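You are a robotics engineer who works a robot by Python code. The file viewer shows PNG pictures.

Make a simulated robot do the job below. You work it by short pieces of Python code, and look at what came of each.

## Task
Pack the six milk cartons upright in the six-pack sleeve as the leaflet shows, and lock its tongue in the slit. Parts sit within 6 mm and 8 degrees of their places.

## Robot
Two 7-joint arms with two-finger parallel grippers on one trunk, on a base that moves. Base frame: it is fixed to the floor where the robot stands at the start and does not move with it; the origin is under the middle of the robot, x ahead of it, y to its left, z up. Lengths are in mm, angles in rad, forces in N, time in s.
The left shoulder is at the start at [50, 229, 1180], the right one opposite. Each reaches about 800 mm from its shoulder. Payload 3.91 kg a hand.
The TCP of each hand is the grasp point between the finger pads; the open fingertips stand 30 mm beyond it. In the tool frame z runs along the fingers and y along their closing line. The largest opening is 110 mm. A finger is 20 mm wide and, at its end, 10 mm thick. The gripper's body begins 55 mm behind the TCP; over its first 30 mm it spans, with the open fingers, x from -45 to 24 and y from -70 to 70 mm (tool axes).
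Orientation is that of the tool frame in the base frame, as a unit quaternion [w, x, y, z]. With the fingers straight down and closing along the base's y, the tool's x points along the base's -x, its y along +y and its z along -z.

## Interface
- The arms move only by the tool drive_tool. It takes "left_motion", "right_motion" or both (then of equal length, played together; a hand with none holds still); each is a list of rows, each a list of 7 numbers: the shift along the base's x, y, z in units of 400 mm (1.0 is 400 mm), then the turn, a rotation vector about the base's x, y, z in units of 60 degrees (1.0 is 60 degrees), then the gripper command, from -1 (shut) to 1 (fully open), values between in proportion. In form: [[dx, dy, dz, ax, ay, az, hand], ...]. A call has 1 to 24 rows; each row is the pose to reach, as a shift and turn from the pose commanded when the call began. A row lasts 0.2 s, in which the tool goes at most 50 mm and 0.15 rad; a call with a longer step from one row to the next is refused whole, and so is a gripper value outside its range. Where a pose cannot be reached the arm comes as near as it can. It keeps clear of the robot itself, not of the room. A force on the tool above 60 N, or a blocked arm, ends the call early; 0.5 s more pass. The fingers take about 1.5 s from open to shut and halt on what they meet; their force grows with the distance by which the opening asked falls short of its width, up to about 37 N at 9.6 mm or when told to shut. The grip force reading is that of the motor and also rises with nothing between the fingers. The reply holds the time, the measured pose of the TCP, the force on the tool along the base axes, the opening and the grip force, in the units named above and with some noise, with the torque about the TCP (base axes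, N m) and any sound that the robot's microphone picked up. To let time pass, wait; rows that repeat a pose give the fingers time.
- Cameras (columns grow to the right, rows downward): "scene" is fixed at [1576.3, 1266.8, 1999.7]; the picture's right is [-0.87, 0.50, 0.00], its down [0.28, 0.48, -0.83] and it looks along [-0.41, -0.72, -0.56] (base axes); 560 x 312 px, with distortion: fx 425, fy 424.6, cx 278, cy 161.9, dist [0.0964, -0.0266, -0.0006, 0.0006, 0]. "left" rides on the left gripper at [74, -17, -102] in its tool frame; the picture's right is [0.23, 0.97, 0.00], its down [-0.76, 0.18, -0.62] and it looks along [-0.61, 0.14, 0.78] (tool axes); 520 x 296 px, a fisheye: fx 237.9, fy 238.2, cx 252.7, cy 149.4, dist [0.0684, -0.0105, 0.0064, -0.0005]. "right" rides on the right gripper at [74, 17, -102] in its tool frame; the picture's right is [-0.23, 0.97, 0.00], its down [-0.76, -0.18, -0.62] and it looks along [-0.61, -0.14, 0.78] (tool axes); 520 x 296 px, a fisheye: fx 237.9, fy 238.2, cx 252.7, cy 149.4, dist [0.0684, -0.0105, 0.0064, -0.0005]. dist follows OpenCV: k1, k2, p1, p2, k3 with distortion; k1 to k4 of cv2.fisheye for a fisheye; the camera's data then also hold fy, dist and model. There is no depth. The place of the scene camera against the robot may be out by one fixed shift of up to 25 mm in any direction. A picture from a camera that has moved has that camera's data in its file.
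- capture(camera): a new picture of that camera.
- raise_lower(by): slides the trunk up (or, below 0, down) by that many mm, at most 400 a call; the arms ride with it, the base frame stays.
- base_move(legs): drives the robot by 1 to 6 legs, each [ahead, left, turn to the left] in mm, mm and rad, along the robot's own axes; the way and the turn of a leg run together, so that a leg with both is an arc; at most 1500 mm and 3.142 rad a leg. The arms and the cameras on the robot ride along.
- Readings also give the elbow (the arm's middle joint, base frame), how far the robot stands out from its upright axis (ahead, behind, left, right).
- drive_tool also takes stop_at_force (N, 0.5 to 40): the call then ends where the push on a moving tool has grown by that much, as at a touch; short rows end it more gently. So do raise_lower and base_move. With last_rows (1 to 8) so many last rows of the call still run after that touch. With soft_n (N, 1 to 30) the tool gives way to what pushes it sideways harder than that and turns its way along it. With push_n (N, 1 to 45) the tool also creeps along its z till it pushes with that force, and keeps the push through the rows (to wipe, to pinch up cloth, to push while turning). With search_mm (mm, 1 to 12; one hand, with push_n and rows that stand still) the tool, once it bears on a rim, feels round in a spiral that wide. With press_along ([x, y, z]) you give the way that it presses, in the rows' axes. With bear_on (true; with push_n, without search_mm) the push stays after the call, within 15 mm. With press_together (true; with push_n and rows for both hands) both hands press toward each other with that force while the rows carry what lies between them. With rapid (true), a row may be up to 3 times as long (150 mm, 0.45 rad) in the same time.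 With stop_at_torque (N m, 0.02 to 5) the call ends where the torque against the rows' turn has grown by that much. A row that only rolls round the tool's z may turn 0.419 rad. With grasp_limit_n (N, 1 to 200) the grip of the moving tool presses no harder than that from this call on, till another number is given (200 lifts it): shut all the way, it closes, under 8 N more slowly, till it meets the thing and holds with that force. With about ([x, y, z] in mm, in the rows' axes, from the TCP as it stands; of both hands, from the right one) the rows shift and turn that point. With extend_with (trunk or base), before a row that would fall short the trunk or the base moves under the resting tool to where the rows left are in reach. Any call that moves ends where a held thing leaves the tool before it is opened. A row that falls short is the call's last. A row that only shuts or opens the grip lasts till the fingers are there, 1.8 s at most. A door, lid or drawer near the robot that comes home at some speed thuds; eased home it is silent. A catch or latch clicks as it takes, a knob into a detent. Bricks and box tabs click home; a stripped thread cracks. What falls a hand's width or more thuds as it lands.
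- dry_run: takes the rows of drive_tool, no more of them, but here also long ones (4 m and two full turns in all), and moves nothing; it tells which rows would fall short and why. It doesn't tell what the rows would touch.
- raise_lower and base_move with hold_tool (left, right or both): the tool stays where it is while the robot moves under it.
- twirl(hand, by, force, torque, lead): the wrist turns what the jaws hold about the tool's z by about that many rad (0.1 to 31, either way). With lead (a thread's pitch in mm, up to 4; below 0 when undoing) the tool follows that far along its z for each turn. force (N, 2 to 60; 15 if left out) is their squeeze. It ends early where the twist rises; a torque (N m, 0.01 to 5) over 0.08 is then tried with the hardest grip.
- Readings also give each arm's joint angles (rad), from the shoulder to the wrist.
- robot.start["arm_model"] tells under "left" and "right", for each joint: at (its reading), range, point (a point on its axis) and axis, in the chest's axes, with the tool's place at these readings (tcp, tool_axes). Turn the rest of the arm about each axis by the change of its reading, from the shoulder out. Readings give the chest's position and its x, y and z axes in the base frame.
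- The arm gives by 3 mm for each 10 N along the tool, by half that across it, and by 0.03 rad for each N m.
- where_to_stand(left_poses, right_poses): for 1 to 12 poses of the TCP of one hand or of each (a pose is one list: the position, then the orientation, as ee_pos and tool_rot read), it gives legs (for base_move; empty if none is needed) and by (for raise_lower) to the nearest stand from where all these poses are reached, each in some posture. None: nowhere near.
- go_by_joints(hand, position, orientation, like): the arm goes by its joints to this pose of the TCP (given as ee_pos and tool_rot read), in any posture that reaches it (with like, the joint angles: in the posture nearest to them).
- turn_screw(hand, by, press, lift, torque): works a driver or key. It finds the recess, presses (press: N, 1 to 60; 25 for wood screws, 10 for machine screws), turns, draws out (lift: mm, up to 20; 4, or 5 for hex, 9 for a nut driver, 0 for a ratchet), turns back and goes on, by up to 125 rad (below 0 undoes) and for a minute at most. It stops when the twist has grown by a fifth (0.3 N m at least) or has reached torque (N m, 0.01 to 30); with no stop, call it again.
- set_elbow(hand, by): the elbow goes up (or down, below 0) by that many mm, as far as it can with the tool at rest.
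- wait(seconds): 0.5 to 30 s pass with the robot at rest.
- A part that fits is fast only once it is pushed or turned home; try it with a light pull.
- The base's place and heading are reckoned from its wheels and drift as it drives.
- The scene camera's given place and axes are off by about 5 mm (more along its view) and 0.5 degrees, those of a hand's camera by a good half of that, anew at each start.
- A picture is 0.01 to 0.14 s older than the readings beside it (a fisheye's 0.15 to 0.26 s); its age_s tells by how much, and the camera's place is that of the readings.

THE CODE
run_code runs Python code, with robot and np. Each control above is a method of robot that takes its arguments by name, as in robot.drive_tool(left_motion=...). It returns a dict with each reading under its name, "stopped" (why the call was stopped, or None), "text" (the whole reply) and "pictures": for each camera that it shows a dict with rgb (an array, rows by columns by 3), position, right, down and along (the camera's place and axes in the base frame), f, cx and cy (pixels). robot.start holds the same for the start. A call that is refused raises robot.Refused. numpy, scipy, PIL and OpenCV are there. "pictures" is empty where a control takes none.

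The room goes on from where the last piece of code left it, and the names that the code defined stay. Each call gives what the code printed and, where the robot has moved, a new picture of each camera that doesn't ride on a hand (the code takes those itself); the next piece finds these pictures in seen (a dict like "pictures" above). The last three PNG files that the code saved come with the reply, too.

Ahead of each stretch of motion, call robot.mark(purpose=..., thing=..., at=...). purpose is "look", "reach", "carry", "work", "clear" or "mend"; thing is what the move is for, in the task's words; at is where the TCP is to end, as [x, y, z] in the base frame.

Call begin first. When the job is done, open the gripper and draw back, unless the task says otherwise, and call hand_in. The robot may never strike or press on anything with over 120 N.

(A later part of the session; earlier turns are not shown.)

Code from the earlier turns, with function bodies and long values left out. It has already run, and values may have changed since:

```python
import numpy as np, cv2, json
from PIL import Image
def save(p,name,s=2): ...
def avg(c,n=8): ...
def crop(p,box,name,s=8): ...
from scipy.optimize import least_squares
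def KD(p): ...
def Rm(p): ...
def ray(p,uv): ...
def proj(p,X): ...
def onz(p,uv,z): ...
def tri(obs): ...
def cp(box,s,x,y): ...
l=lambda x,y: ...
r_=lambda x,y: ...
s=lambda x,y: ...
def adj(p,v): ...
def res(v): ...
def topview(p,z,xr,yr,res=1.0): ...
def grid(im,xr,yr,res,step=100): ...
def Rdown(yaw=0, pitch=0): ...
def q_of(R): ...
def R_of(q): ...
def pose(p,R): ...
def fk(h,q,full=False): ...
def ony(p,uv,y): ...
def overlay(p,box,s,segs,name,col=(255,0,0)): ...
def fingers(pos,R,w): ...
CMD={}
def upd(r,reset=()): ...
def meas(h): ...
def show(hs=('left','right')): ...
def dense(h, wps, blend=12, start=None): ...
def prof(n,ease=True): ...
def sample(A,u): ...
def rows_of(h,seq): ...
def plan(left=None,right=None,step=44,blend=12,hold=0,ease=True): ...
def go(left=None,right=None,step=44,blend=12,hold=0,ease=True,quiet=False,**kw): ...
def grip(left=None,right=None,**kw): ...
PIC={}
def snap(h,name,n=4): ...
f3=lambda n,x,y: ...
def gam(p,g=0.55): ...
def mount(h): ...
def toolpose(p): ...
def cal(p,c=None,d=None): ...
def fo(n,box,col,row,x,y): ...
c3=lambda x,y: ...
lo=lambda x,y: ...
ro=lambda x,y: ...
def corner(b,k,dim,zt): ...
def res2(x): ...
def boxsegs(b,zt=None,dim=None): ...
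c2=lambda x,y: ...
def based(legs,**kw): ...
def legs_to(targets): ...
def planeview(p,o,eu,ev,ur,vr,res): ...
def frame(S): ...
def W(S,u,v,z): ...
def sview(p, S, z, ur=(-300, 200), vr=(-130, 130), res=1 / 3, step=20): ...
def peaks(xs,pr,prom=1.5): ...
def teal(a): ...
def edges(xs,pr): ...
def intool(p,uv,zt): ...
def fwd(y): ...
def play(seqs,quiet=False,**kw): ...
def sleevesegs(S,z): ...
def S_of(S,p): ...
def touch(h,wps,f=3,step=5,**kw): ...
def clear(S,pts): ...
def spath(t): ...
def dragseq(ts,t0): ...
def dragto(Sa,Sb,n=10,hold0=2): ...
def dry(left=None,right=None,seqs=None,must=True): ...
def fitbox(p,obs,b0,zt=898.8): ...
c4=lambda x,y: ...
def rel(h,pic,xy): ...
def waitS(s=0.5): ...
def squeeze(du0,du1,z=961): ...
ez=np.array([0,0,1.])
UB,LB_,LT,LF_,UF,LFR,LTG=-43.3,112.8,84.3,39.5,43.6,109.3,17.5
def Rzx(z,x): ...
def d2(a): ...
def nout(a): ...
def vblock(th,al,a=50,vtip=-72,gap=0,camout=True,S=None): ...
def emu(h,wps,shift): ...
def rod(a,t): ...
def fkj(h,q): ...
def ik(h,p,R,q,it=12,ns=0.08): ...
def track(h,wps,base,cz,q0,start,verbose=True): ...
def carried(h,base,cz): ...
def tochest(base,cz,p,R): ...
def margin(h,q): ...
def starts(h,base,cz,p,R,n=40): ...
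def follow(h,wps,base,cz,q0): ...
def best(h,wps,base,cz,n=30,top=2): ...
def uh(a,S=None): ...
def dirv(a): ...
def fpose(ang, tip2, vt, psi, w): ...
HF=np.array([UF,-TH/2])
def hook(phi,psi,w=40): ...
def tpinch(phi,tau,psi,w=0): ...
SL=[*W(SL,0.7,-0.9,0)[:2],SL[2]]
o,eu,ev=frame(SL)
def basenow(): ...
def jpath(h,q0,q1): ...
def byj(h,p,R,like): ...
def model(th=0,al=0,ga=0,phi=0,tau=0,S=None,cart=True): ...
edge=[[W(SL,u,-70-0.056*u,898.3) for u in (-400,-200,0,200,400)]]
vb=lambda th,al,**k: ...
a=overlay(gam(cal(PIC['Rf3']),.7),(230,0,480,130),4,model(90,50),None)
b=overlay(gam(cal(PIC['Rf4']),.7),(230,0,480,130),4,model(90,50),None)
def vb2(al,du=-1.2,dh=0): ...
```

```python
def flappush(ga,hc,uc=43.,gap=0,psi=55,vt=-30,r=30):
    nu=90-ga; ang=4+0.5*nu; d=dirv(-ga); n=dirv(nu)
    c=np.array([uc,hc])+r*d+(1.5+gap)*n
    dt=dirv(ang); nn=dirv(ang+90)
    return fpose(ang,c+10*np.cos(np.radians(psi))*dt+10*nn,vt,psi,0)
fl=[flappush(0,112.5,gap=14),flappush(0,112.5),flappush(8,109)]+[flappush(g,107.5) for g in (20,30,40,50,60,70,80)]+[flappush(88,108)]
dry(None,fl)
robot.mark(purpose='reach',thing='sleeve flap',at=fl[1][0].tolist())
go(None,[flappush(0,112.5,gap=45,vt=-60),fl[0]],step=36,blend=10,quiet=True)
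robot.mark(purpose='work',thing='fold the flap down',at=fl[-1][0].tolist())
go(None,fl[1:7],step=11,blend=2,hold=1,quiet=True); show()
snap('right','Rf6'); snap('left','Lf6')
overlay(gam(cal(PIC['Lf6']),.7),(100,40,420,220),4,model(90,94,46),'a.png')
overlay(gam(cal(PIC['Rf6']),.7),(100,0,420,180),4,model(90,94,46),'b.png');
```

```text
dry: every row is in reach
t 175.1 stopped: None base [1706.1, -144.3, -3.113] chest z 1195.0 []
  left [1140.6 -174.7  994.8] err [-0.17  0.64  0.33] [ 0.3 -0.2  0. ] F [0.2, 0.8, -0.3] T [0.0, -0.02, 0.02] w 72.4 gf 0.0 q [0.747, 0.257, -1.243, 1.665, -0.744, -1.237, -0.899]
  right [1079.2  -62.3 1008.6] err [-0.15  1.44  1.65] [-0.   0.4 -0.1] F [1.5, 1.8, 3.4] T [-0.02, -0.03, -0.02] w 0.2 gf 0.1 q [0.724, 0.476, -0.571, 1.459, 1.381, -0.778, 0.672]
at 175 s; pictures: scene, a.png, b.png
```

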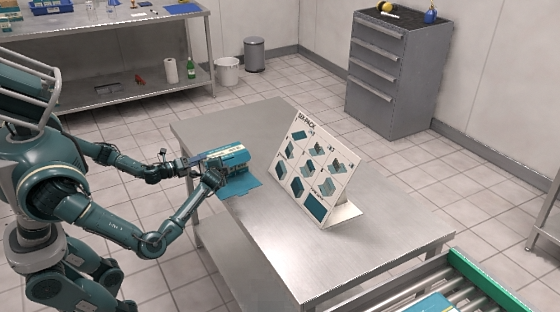

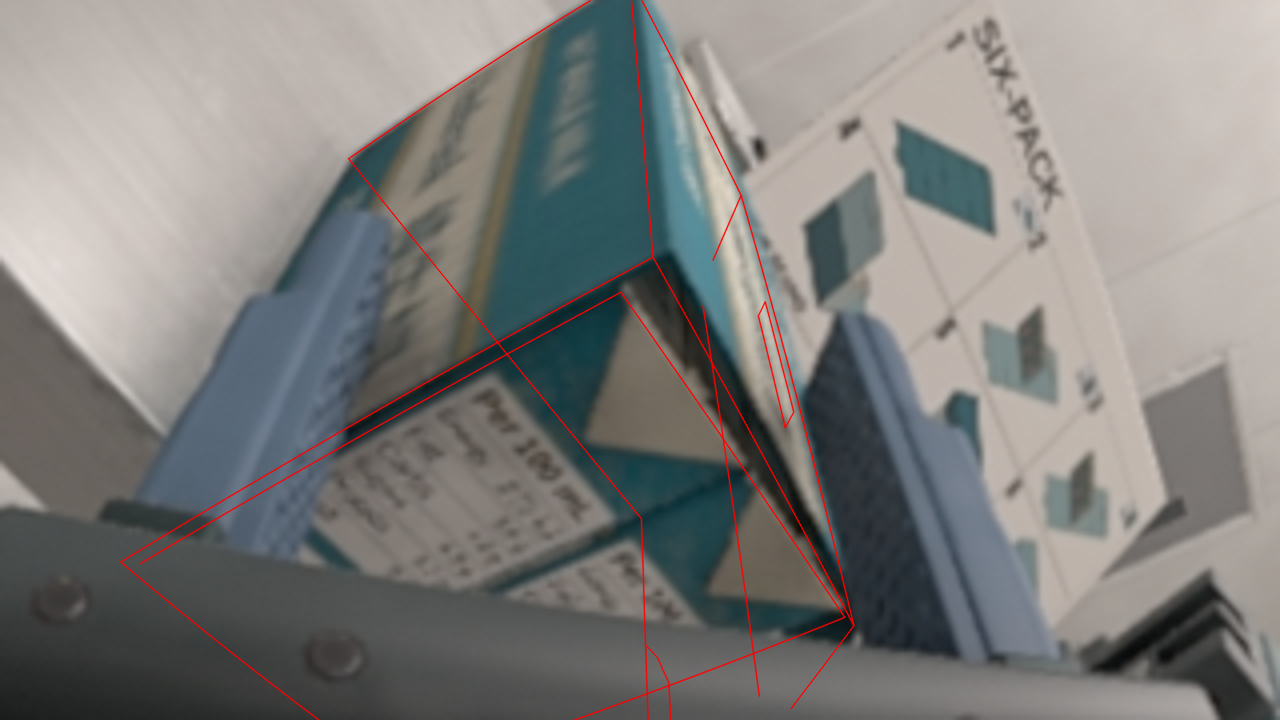

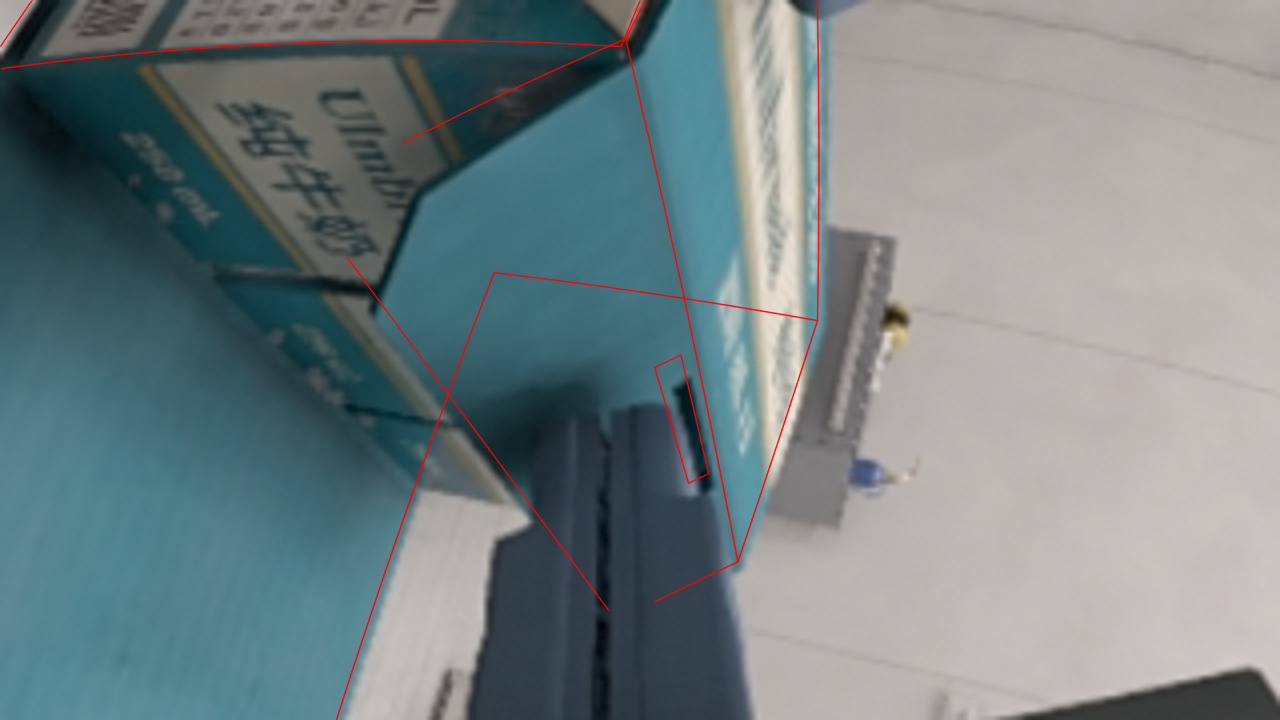

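```python
go(None,[flappush(g,108) for g in (60,70,80)]+[flappush(88,108.5)],step=6,blend=2,hold=2,ease=False,quiet=True,stop_at_force=9); show()
snap('right','Rf7'); snap('left','Lf7')
overlay(gam(cal(PIC['Lf7']),.7),(100,40,420,220),4,model(90,92,88),'a.png')
overlay(gam(cal(PIC['Rf7']),.7),(100,0,420,180),4,model(90,92,88),'b.png');
```

```text
t 179.4 stopped: None base [1706.1, -144.3, -3.113] chest z 1195.1 []
  left [1140.4 -174.6  994.7] err [-0.37  0.74  0.23] [ 0.3 -0.2  0. ] F [0.0, -0.4, 0.2] T [0.0, -0.03, 0.0] w 72.4 gf 0.1 q [0.747, 0.257, -1.243, 1.665, -0.744, -1.237, -0.899]
  right [1079.2  -73.2  991.6] err [-0.65  2.71  0.43] [-0.3  0.1 -0.4] F [0.1, 4.0, 1.0] T [-0.02, 0.08, 0.05] w 0.3 gf 0.0 q [0.586, 0.342, -0.415, 1.339, 1.728, -0.707, 0.353]
at 179 s; pictures: scene, a.png, b.png
```

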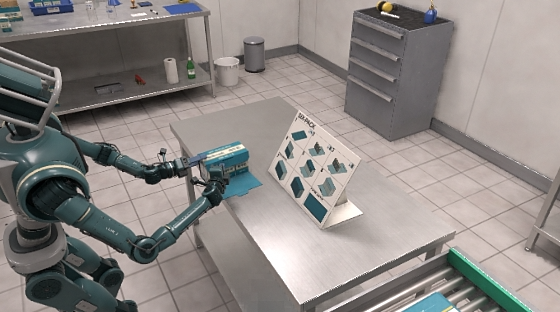

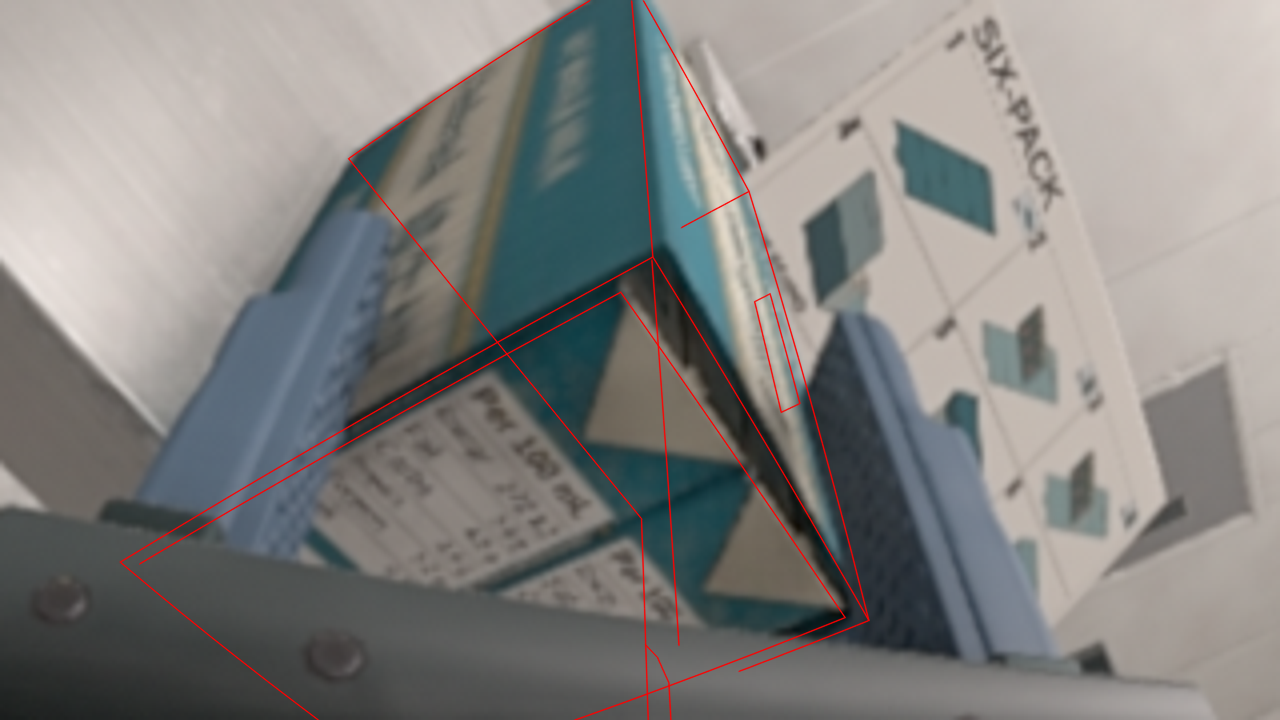

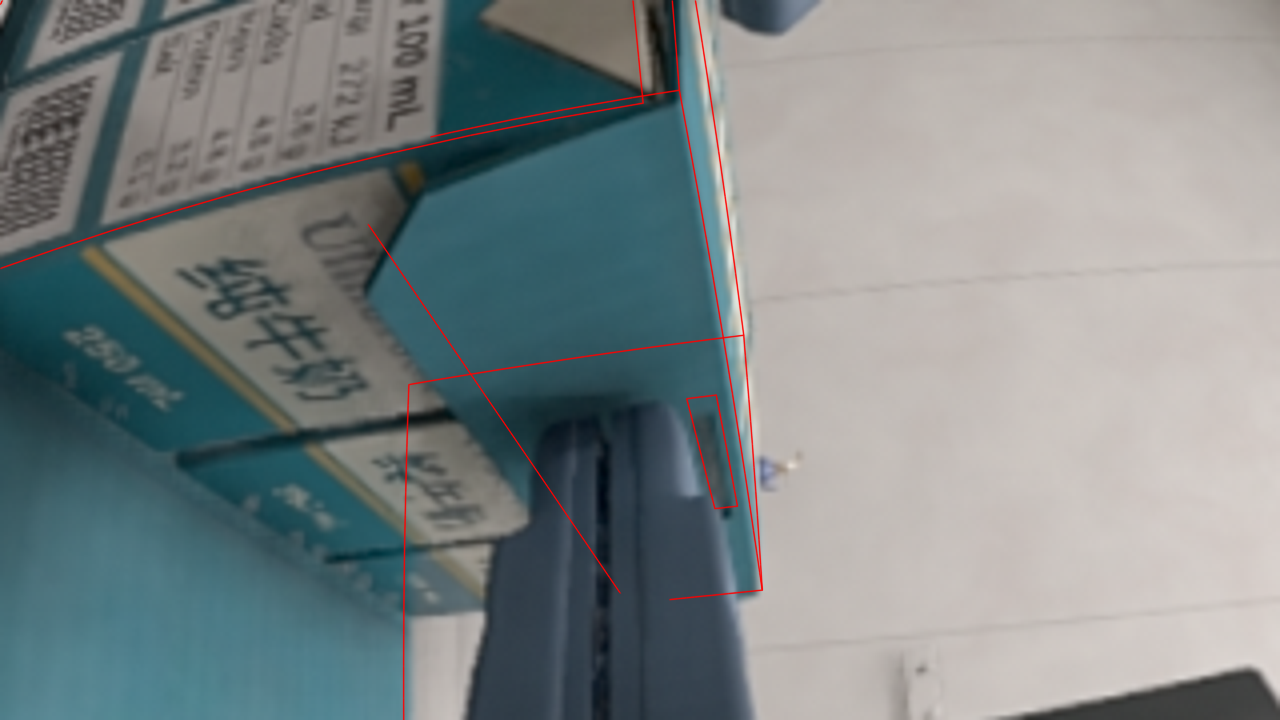

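```python
p=CMD['right'][0]
touch('right',[(p-5.5*eu-1*ez,None,None)],f=3.5,step=1.5); show(('left',))
snap('right','Rf8')
overlay(gam(cal(PIC['Rf8']),.7),(100,0,420,180),4,model(90,92,88),'a.png')
robot.mark(purpose='reach',thing='tongue panel of the sleeve, at its overhang',at=hook(0,45)[0].tolist())
p=CMD['right'][0]
prehook=fpose(0,(140,22),-135,45,44)
wr=[(p+40*eu-8*ev,None,10),fpose(0,(125,60),-120,48,40),prehook]
dry(None,wr); go(None,wr,step=26,blend=10,hold=2); show(('left',))
snap('right','Rh0'); snap('left','Lh0')
overlay(gam(cal(PIC['Rh0']),.7),(60,0,460,200),4,model(90,90,70)+edge,'b.png');
```

```text
t 180.7 stopped: None base [1706.1, -144.3, -3.113] chest z 1196.0 []
  right [1081.3  -76.4  991.3] err [1.23 5.01 1.13] [-0.4  0.1 -0.3] F [-0.8, 5.6, 3.7] T [-0.06, 0.02, -0.07] w 0.3 gf 0.0 q [0.586, 0.335, -0.421, 1.339, 1.721, -0.698, 0.358]
t 180.7 stopped: None base [1706.1, -144.3, -3.113] chest z 1196.0 []
  left [1140.4 -174.5  994.7] err [-0.37  0.84  0.23] [ 0.3 -0.2  0. ] F [0.1, 0.5, 0.0] T [0.05, 0.0, 0.01] w 72.4 gf 0.1 q [0.747, 0.257, -1.243, 1.665, -0.744, -1.237, -0.899]
dry: every row is in reach
t 183.7 stopped: None base [1706.1, -144.3, -3.113] chest z 1195.8 []
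  right [1185.5   15.6  922.7] err [0.28 0.77 0.7 ] [0.  0.1 0.1] F [-0.7, 0.4, 0.7] T [0.0, -0.01, 0.0] w 44.0 gf 0.1 q [0.056, 0.44, -0.155, 1.676, 1.897, -0.614, 0.145]
t 183.7 stopped: None base [1706.1, -144.3, -3.113] chest z 1195.8 []
  left [1140.2 -174.9  994.6] err [-0.57  0.44  0.13] [ 0.3 -0.2  0. ] F [-0.5, 0.2, 1.4] T [0.05, -0.01, 0.02] w 72.4 gf 0.1 q [0.747, 0.257, -1.243, 1.665, -0.744, -1.237, -0.899]
at 184 s; pictures: scene, a.png, b.png
```

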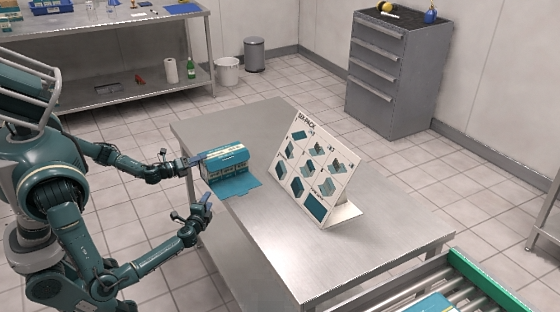

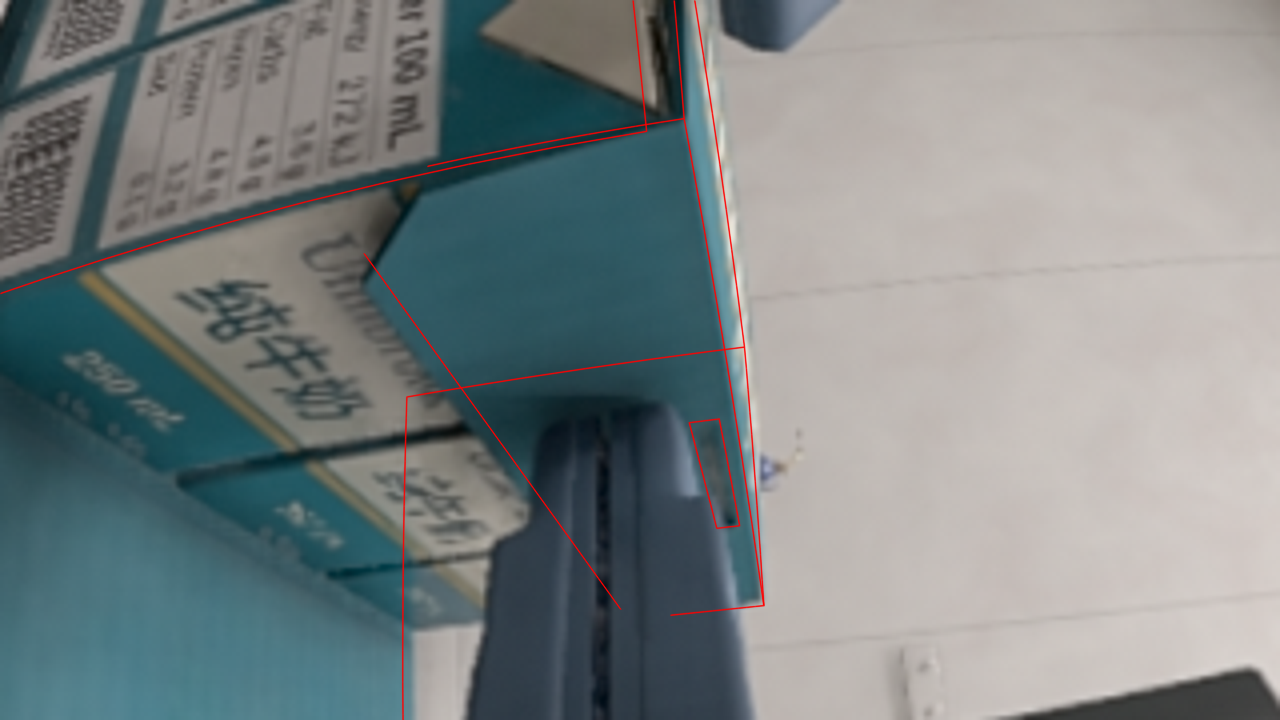

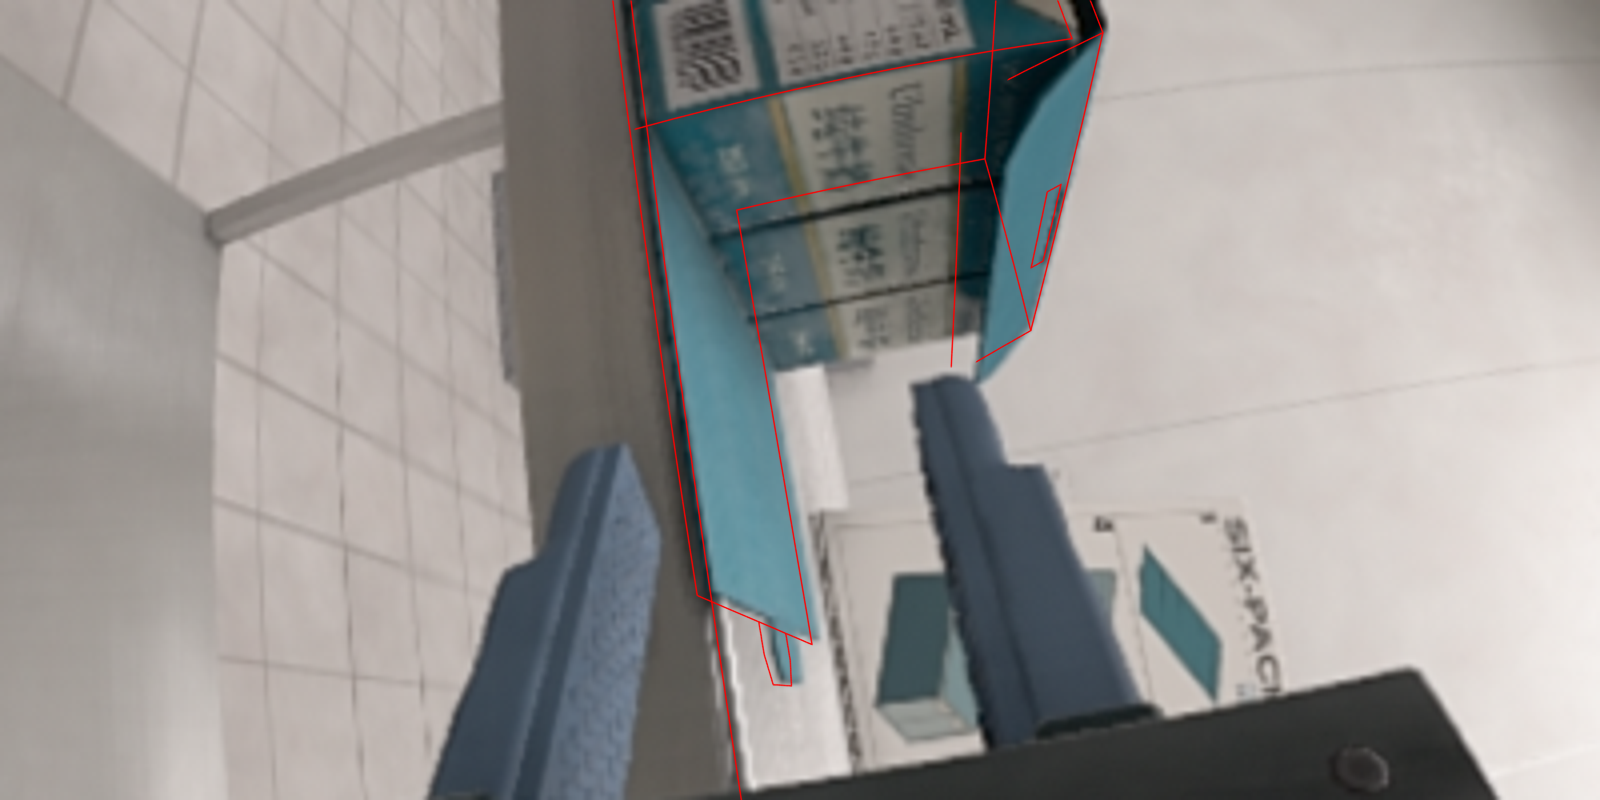

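```python
ims=[overlay(gam(cal(PIC['Rh0']),.6),(290,0,350,110),9,model(90,90,g) if g else [],None) for g in (0,40,50)]
Image.fromarray(np.hstack(ims)).save('a.png')
overlay(gam(cal(PIC['Rh0']),.6),(200,110,290,185),12,model(90,90,45)+edge,'b.png')
overlay(gam(cal(PIC['Lh0']),.7),(100,40,420,220),4,model(90,90,45),'c.png');
```

```text
at 184 s; pictures: a.png, b.png, c.png
```

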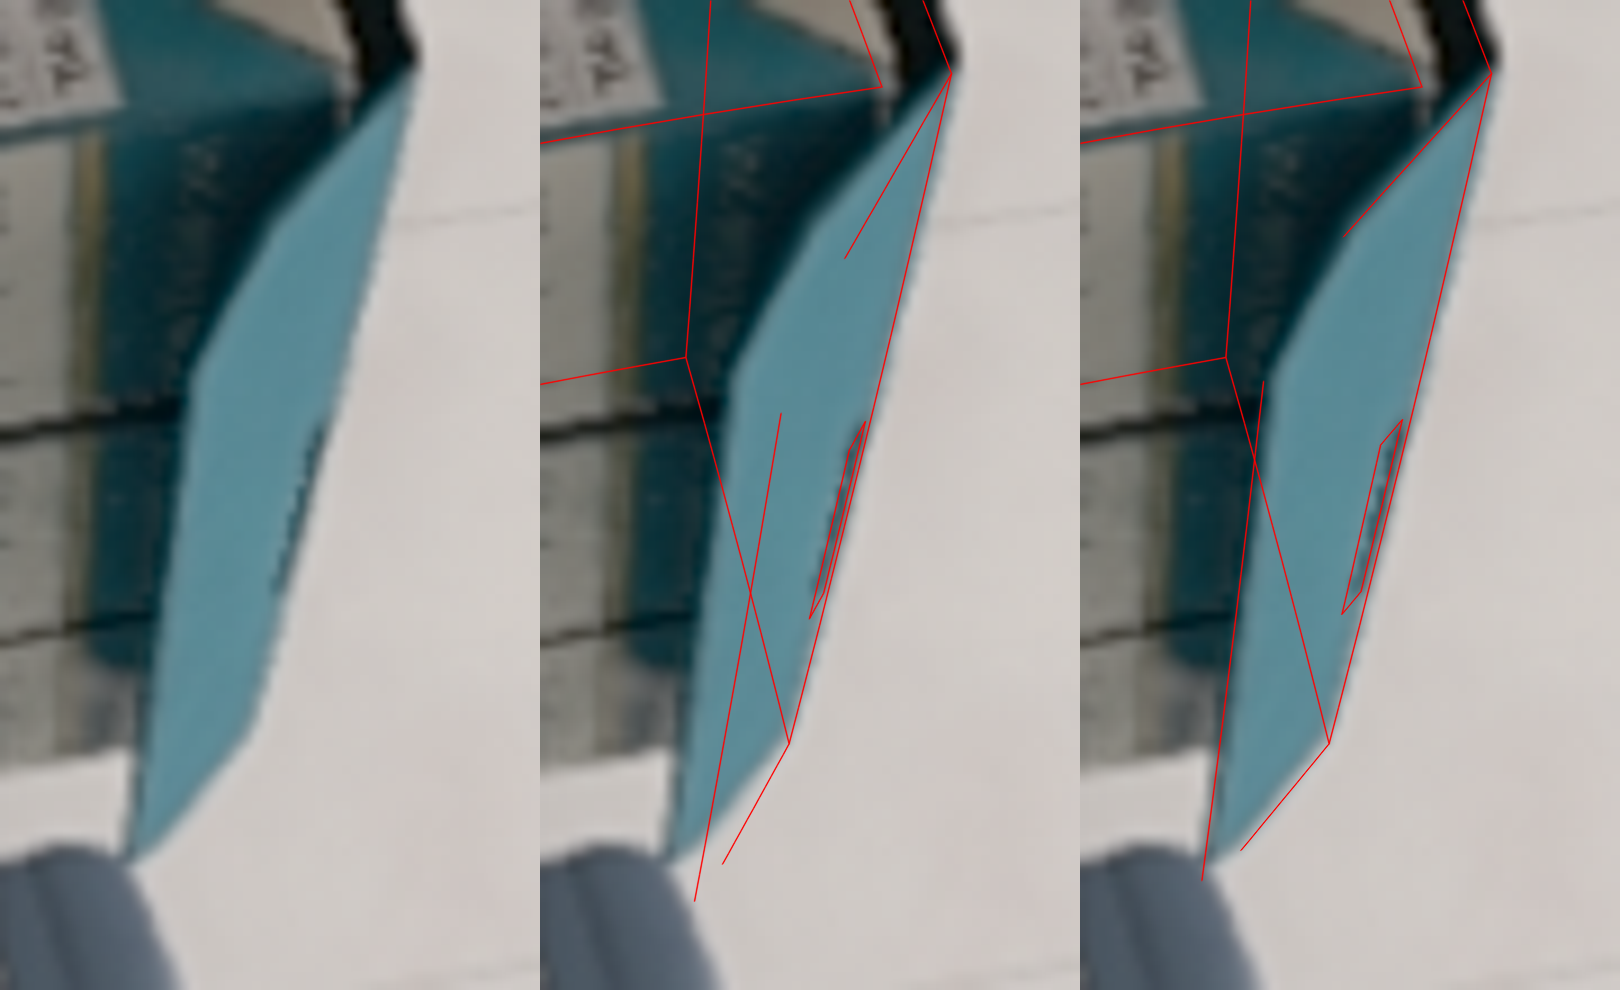

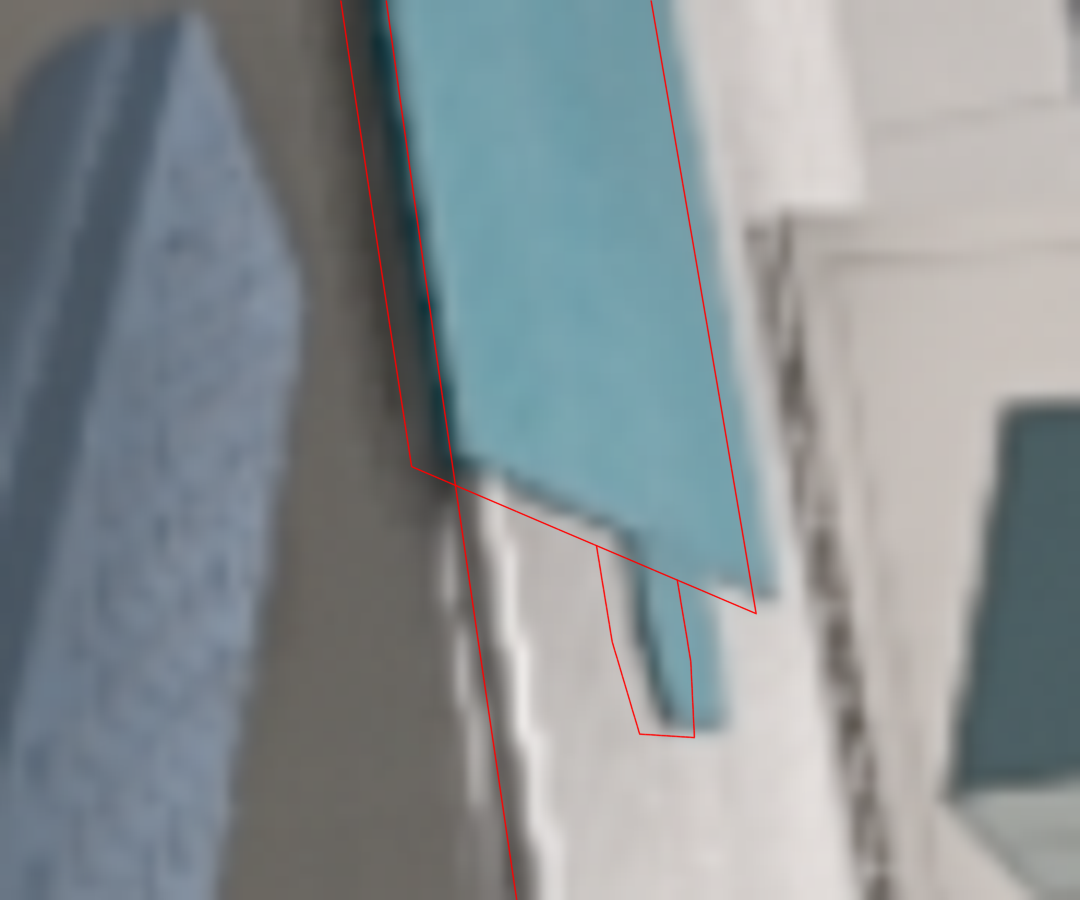

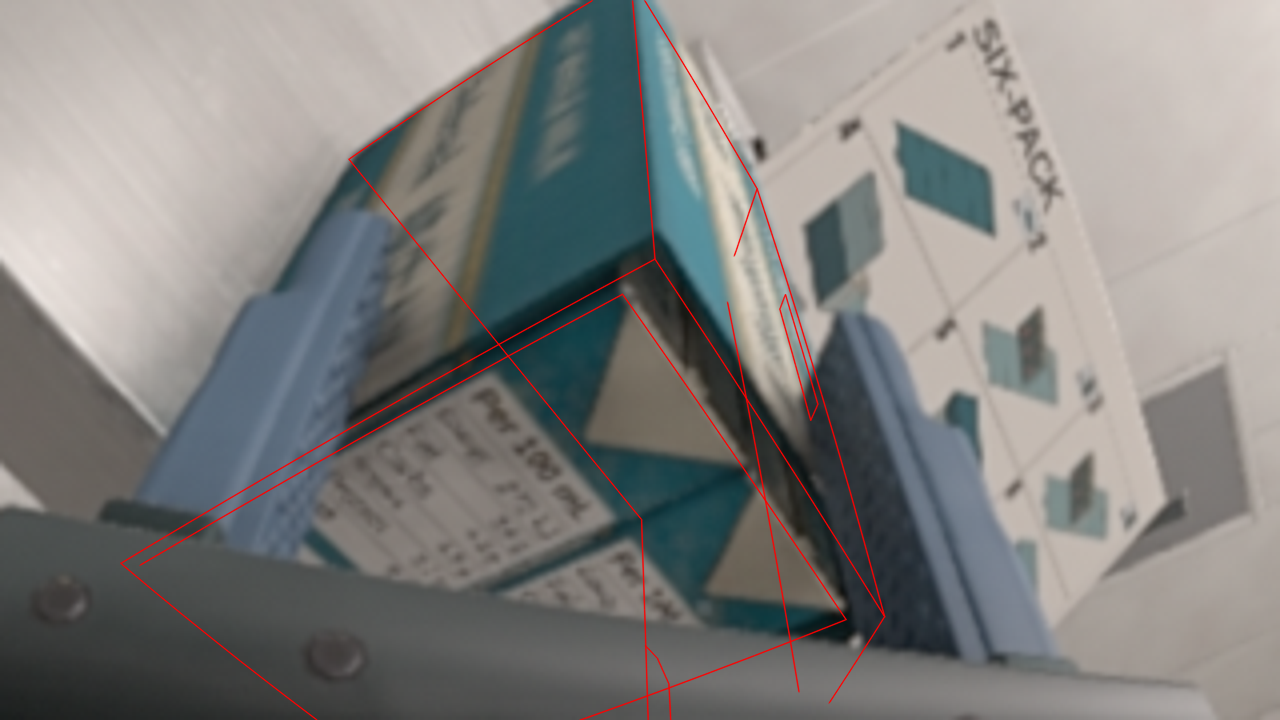

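```python
def behind(phi,ang,vt,r=92,gap=0,psi=45,w=0):
    # shut fingers behind the tongue panel, upper tip edge on its outer face
    c=HF+r*dirv(phi)+(0.8+gap)*dirv(phi-90)
    return fpose(ang,c+5.5*dirv(ang)-10*dirv(ang+90),vt,psi,w)
h0=behind(0,0,-91,gap=7); h00=behind(0,0,-122,gap=7)
lift=[behind(0,0,-91),behind(8,4,-91),behind(14,7,-91),behind(22,11,-84)]+[behind(f,f/2,-80) for f in (30,40,50,60,68)]
dry(None,[h00,h0]+lift)
robot.mark(purpose='reach',thing='tongue panel of the sleeve, under its overhang',at=h0[0].tolist())
go(None,[(h00[0]+10*ez-6*ev,None,10),h00],step=14,blend=3,hold=1,quiet=True)
go(None,[h0],step=12,hold=1)
snap('right','Rh1')
overlay(gam(cal(PIC['Rh1']),.6),(160,40,360,200),6,model(90,90,50)+edge,'a.png');
```

```text
dry: every row is in reach
t 187.5 stopped: None base [1706.1, -144.3, -3.113] chest z 1195.8 []
  right [1141.5   14.5  881.5] err [0.29 0.38 0.1 ] [ 0.   0.1 -0. ] F [-0.6, 0.1, -0.1] T [-0.02, 0.03, 0.04] w 0.0 gf 6.0 q [0.194, 0.321, -0.136, 1.377, 1.948, -0.728, -0.052]
at 187 s; pictures: scene, a.png
```

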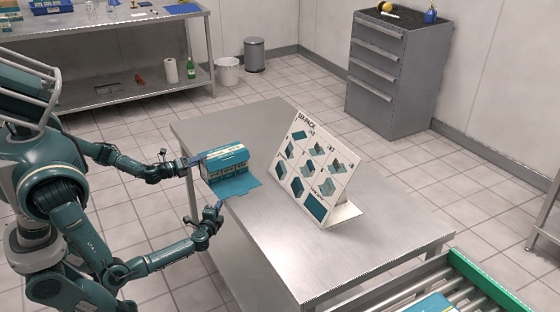

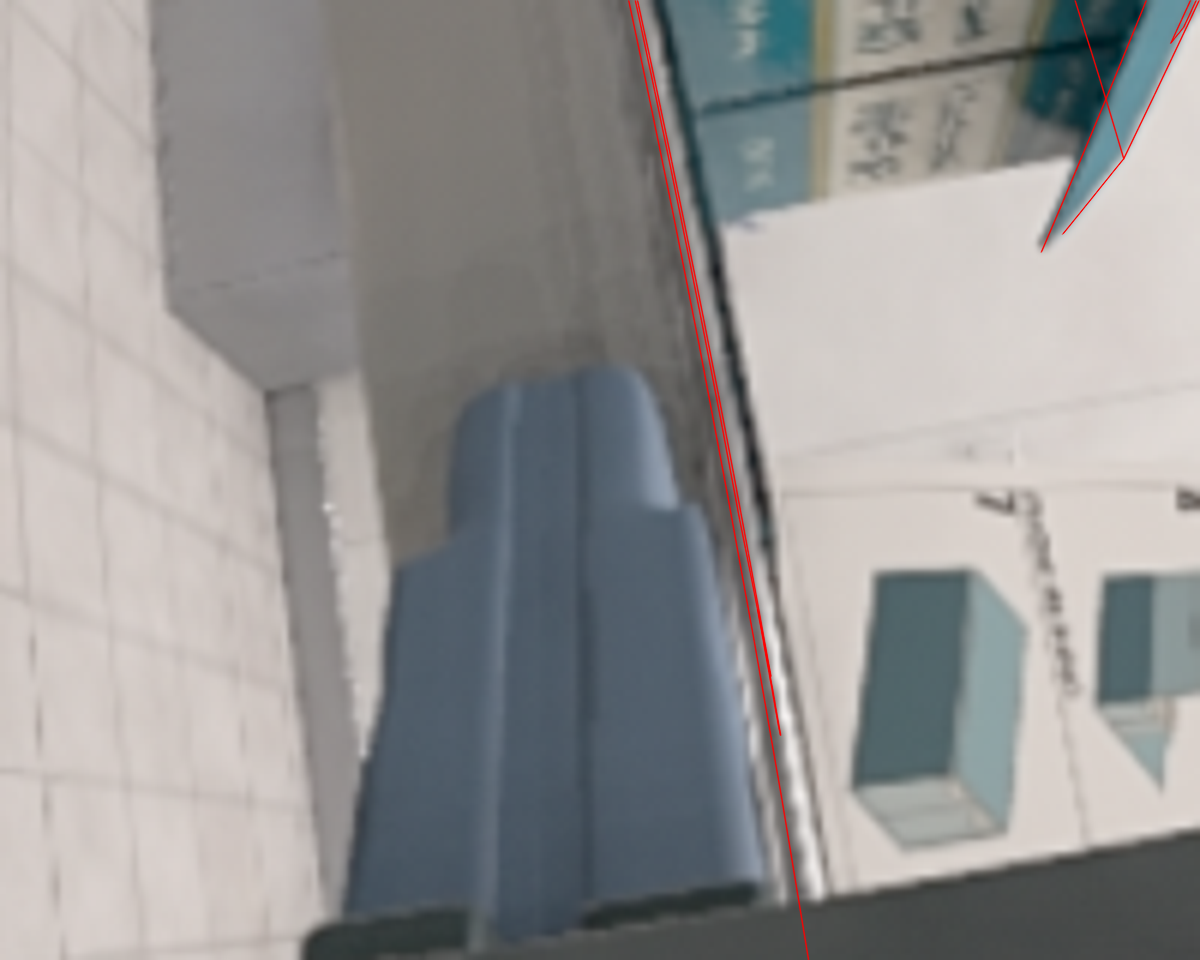

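```python
robot.mark(purpose='work',thing='tongue panel, lift it to free the tongue',at=lift[-1][0].tolist())
go(None,lift,step=20,blend=3,hold=1)
snap('right','Rh2')
overlay(gam(cal(PIC['Rh2']),.7),(100,0,420,200),4,model(90,90,50,68),'a.png')
def tpre(phi,tau,psi,out,w,vt=-8): return fpose(phi+tau,HF+LFR*dirv(phi)+out*dirv(phi+tau),vt,psi,w)
pre=tpre(33,0,55,45,24,-30)
wr=[behind(50,30,-80),behind(30,30,-80,r=98),behind(18,30,-75,r=112),behind(18,32,-55,r=150,psi=52,w=14),pre]
dry(None,wr)
robot.mark(purpose='reach',thing='tongue',at=tpinch(33,0,55)[0].tolist())
go(None,wr,step=22,blend=7,hold=2); show(('left',))
snap('right','Rh3')
overlay(gam(cal(PIC['Rh3']),.7),(100,0,420,200),4,model(90,90,50,33),'b.png');
```

```text
t 190.5 stopped: None base [1706.1, -144.3, -3.113] chest z 1196.4 []
  right [1132.7  -41.7  991.1] err [0.19 0.35 0.25] [ 0.2 -0.2  0. ] F [0.2, 1.5, -0.7] T [0.05, -0.04, -0.03] w 0.0 gf 5.5 q [0.51, 0.56, -0.524, 1.813, 0.876, -0.785, 1.014]
dry: every row is in reach
t 193.4 stopped: None base [1706.1, -144.3, -3.113] chest z 1196.4 []
  right [1074.8   42.8  996.4] err [-0.18  0.07 -0.22] [0.1 0.2 0.1] F [-0.2, -0.3, 0.2] T [-0.01, -0.02, 0.01] w 24.4 gf 0.1 q [0.731, 0.658, -0.525, 1.4, 1.524, -0.904, 0.469]
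t 193.4 stopped: None base [1706.1, -144.3, -3.113] chest z 1196.4 []
  left [1140.3 -174.8  994.7] err [-0.47  0.54  0.23] [ 0.3 -0.2  0. ] F [0.7, -0.2, 1.5] T [0.02, 0.0, -0.01] w 72.4 gf 0.1 q [0.747, 0.257, -1.243, 1.665, -0.745, -1.236, -0.897]
at 193 s; pictures: scene, a.png, b.png
```

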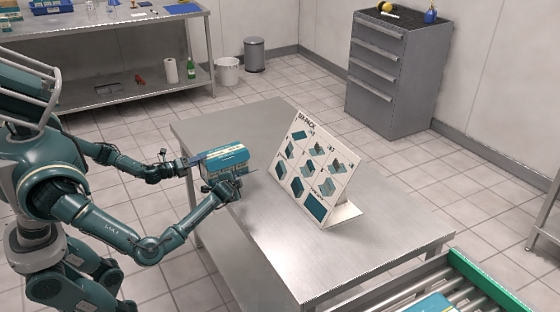

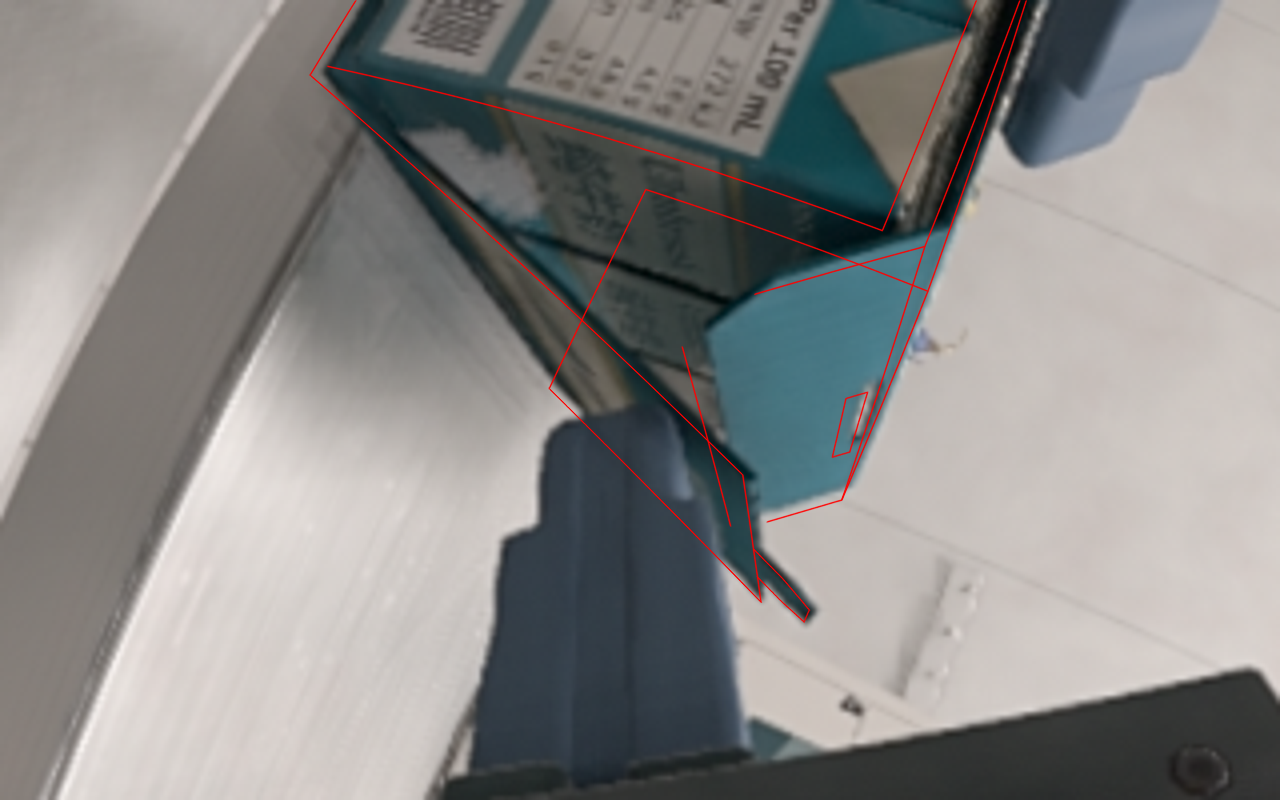

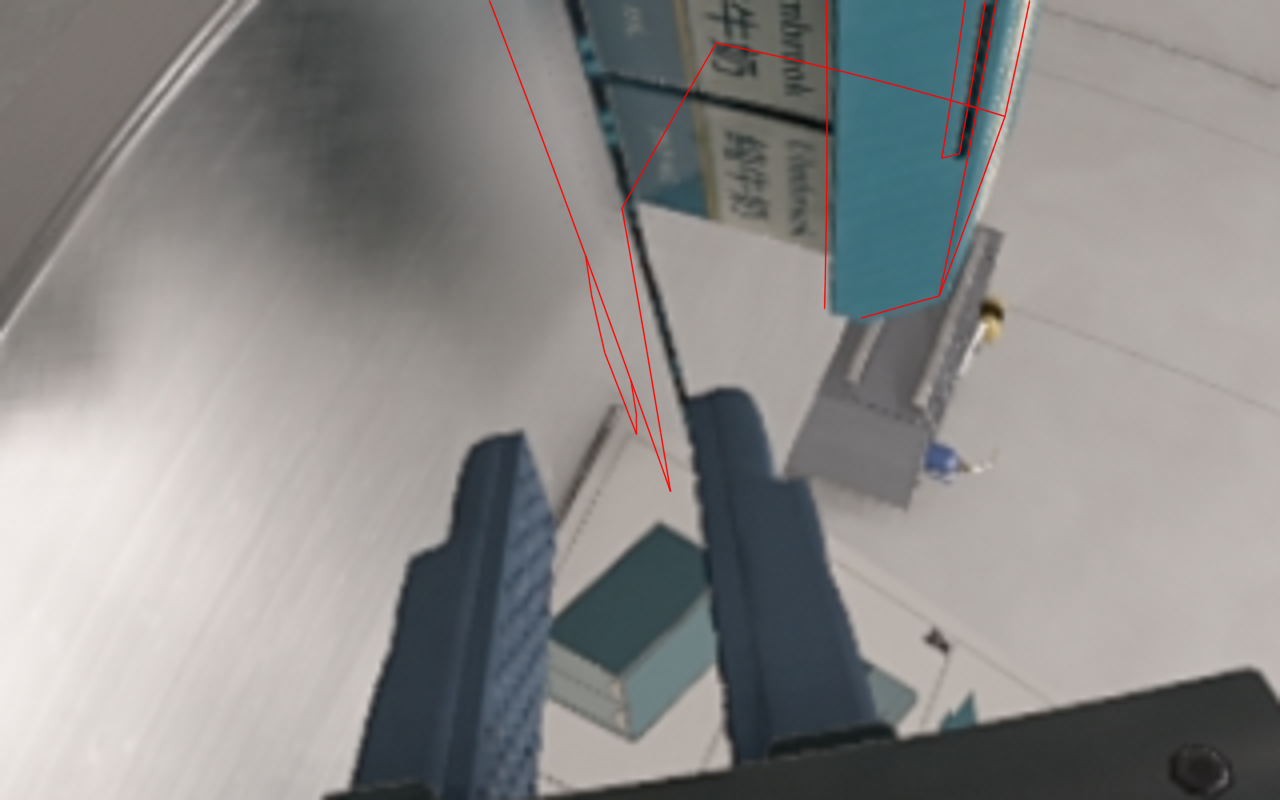

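```python
Z0=901.7
q=cal(PIC['Rh3']); print('cam',S_of(SL,q['position']))
def angle_of(q,uvs):
    out=[]
    for uv in uvs:
        f=lambda x:proj(q,W(SL,UF+LFR*np.cos(np.radians(x[0])),x[1],Z0-.8+LFR*np.sin(np.radians(x[0]))))[0]-np.array(uv)
        s_=least_squares(f,[39,0]); out.append(s_.x)
    return np.array(out)
print(angle_of(q,[c4(572,2),c4(612,140),c4(650,285),c4(686,400)]))
```

```text
cam [ 217.94 -169.74 1033.92]
[[ 37.81 -83.05]
 [ 37.83 -54.2 ]
 [ 37.62 -11.87]
 [ 38.25  39.45]]
at 193 s; pictures: none, as the robot has not moved
```

```python
PSI=55; E0=10.5
def tp(phi,tau,w=0,e=None,psi=None,vt=-6): return tpre(phi,tau,PSI if psi is None else psi,E0 if e is None else e,w,vt)
wr=[tp(38,0,20,e=28,vt=-16),tp(38,0,18)]
bend=[tp(38-33*t,93*t) for t in np.linspace(0,1,9)[1:]]
dry(None,wr+bend)
go(None,wr,step=14,blend=4,hold=2)
snap('right','Rt0')
overlay(gam(cal(PIC['Rt0']),.6),(190,40,340,160),8,model(90,90,50,38),'a.png');
```

```text
dry: every row is in reach
t 195.4 stopped: None base [1706.1, -144.3, -3.113] chest z 1196.4 []
  right [1052.5    5.4  989.7] err [ 0.01 -0.13 -0.09] [ 0.1 -0.1  0. ] F [-1.0, -0.4, -0.4] T [0.02, 0.02, 0.0] w 21.0 gf 0.0 q [0.833, 0.56, -0.62, 1.316, 1.381, -0.906, 0.525]
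at 195 s; pictures: scene, a.png
```

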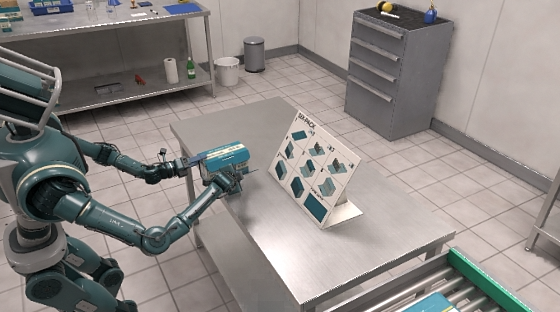

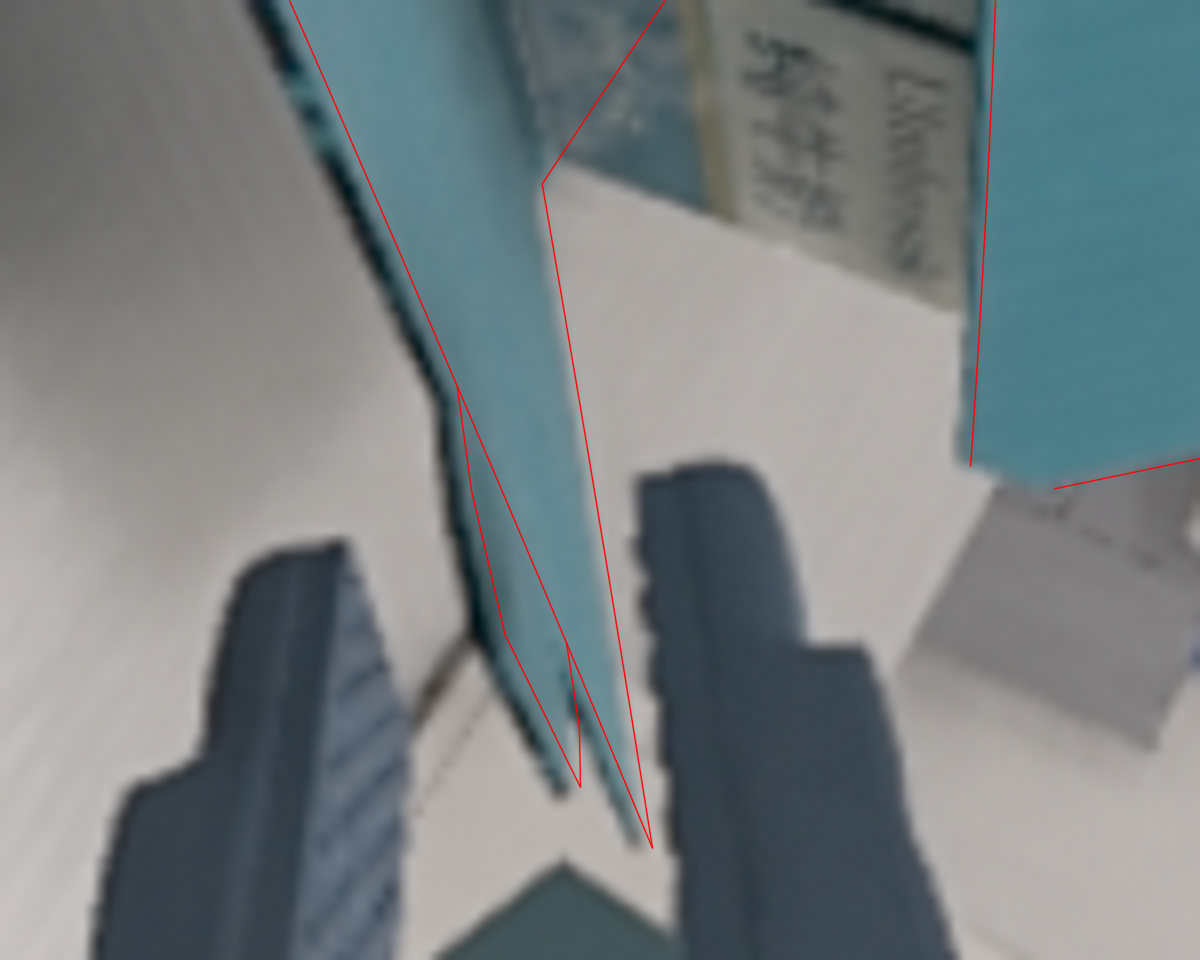

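```python
robot.mark(purpose='work',thing='bend the tongue',at=bend[-1][0].tolist())
grip(right=0,grasp_limit_n=25)
bend=[tp(37.5-32.5*t,93*t) for t in np.linspace(0,1,11)[1:]]
go(None,bend[:5],step=20,blend=2,hold=2)
snap('right','Rt1')
overlay(gam(cal(PIC['Rt1']),.6),(150,0,370,170),6,model(90,90,50,21.25,46.5),'a.png');
```

```text
t 196.6 stopped: None base [1706.1, -144.3, -3.113] chest z 1196.4 []
  right [1052.4    5.6  989.7] err [-0.09  0.07 -0.09] [ 0.2 -0.1  0.1] F [-0.8, -0.1, 0.2] T [0.0, -0.06, 0.01] w 0.7 gf 36.8 q [0.833, 0.56, -0.62, 1.314, 1.382, -0.908, 0.524]
t 199.5 stopped: None base [1706.1, -144.3, -3.113] chest z 1195.5 []
  right [1052.7    7.   974.3] err [0.27 0.09 1.32] [ 0.1 -0.2 -0.1] F [-1.2, 2.4, 1.7] T [0.06, 0.06, 0.0] w 0.7 gf 36.5 q [1.002, 0.555, -0.873, 1.379, 0.955, -1.1, 0.712]
at 200 s; pictures: scene, a.png
```

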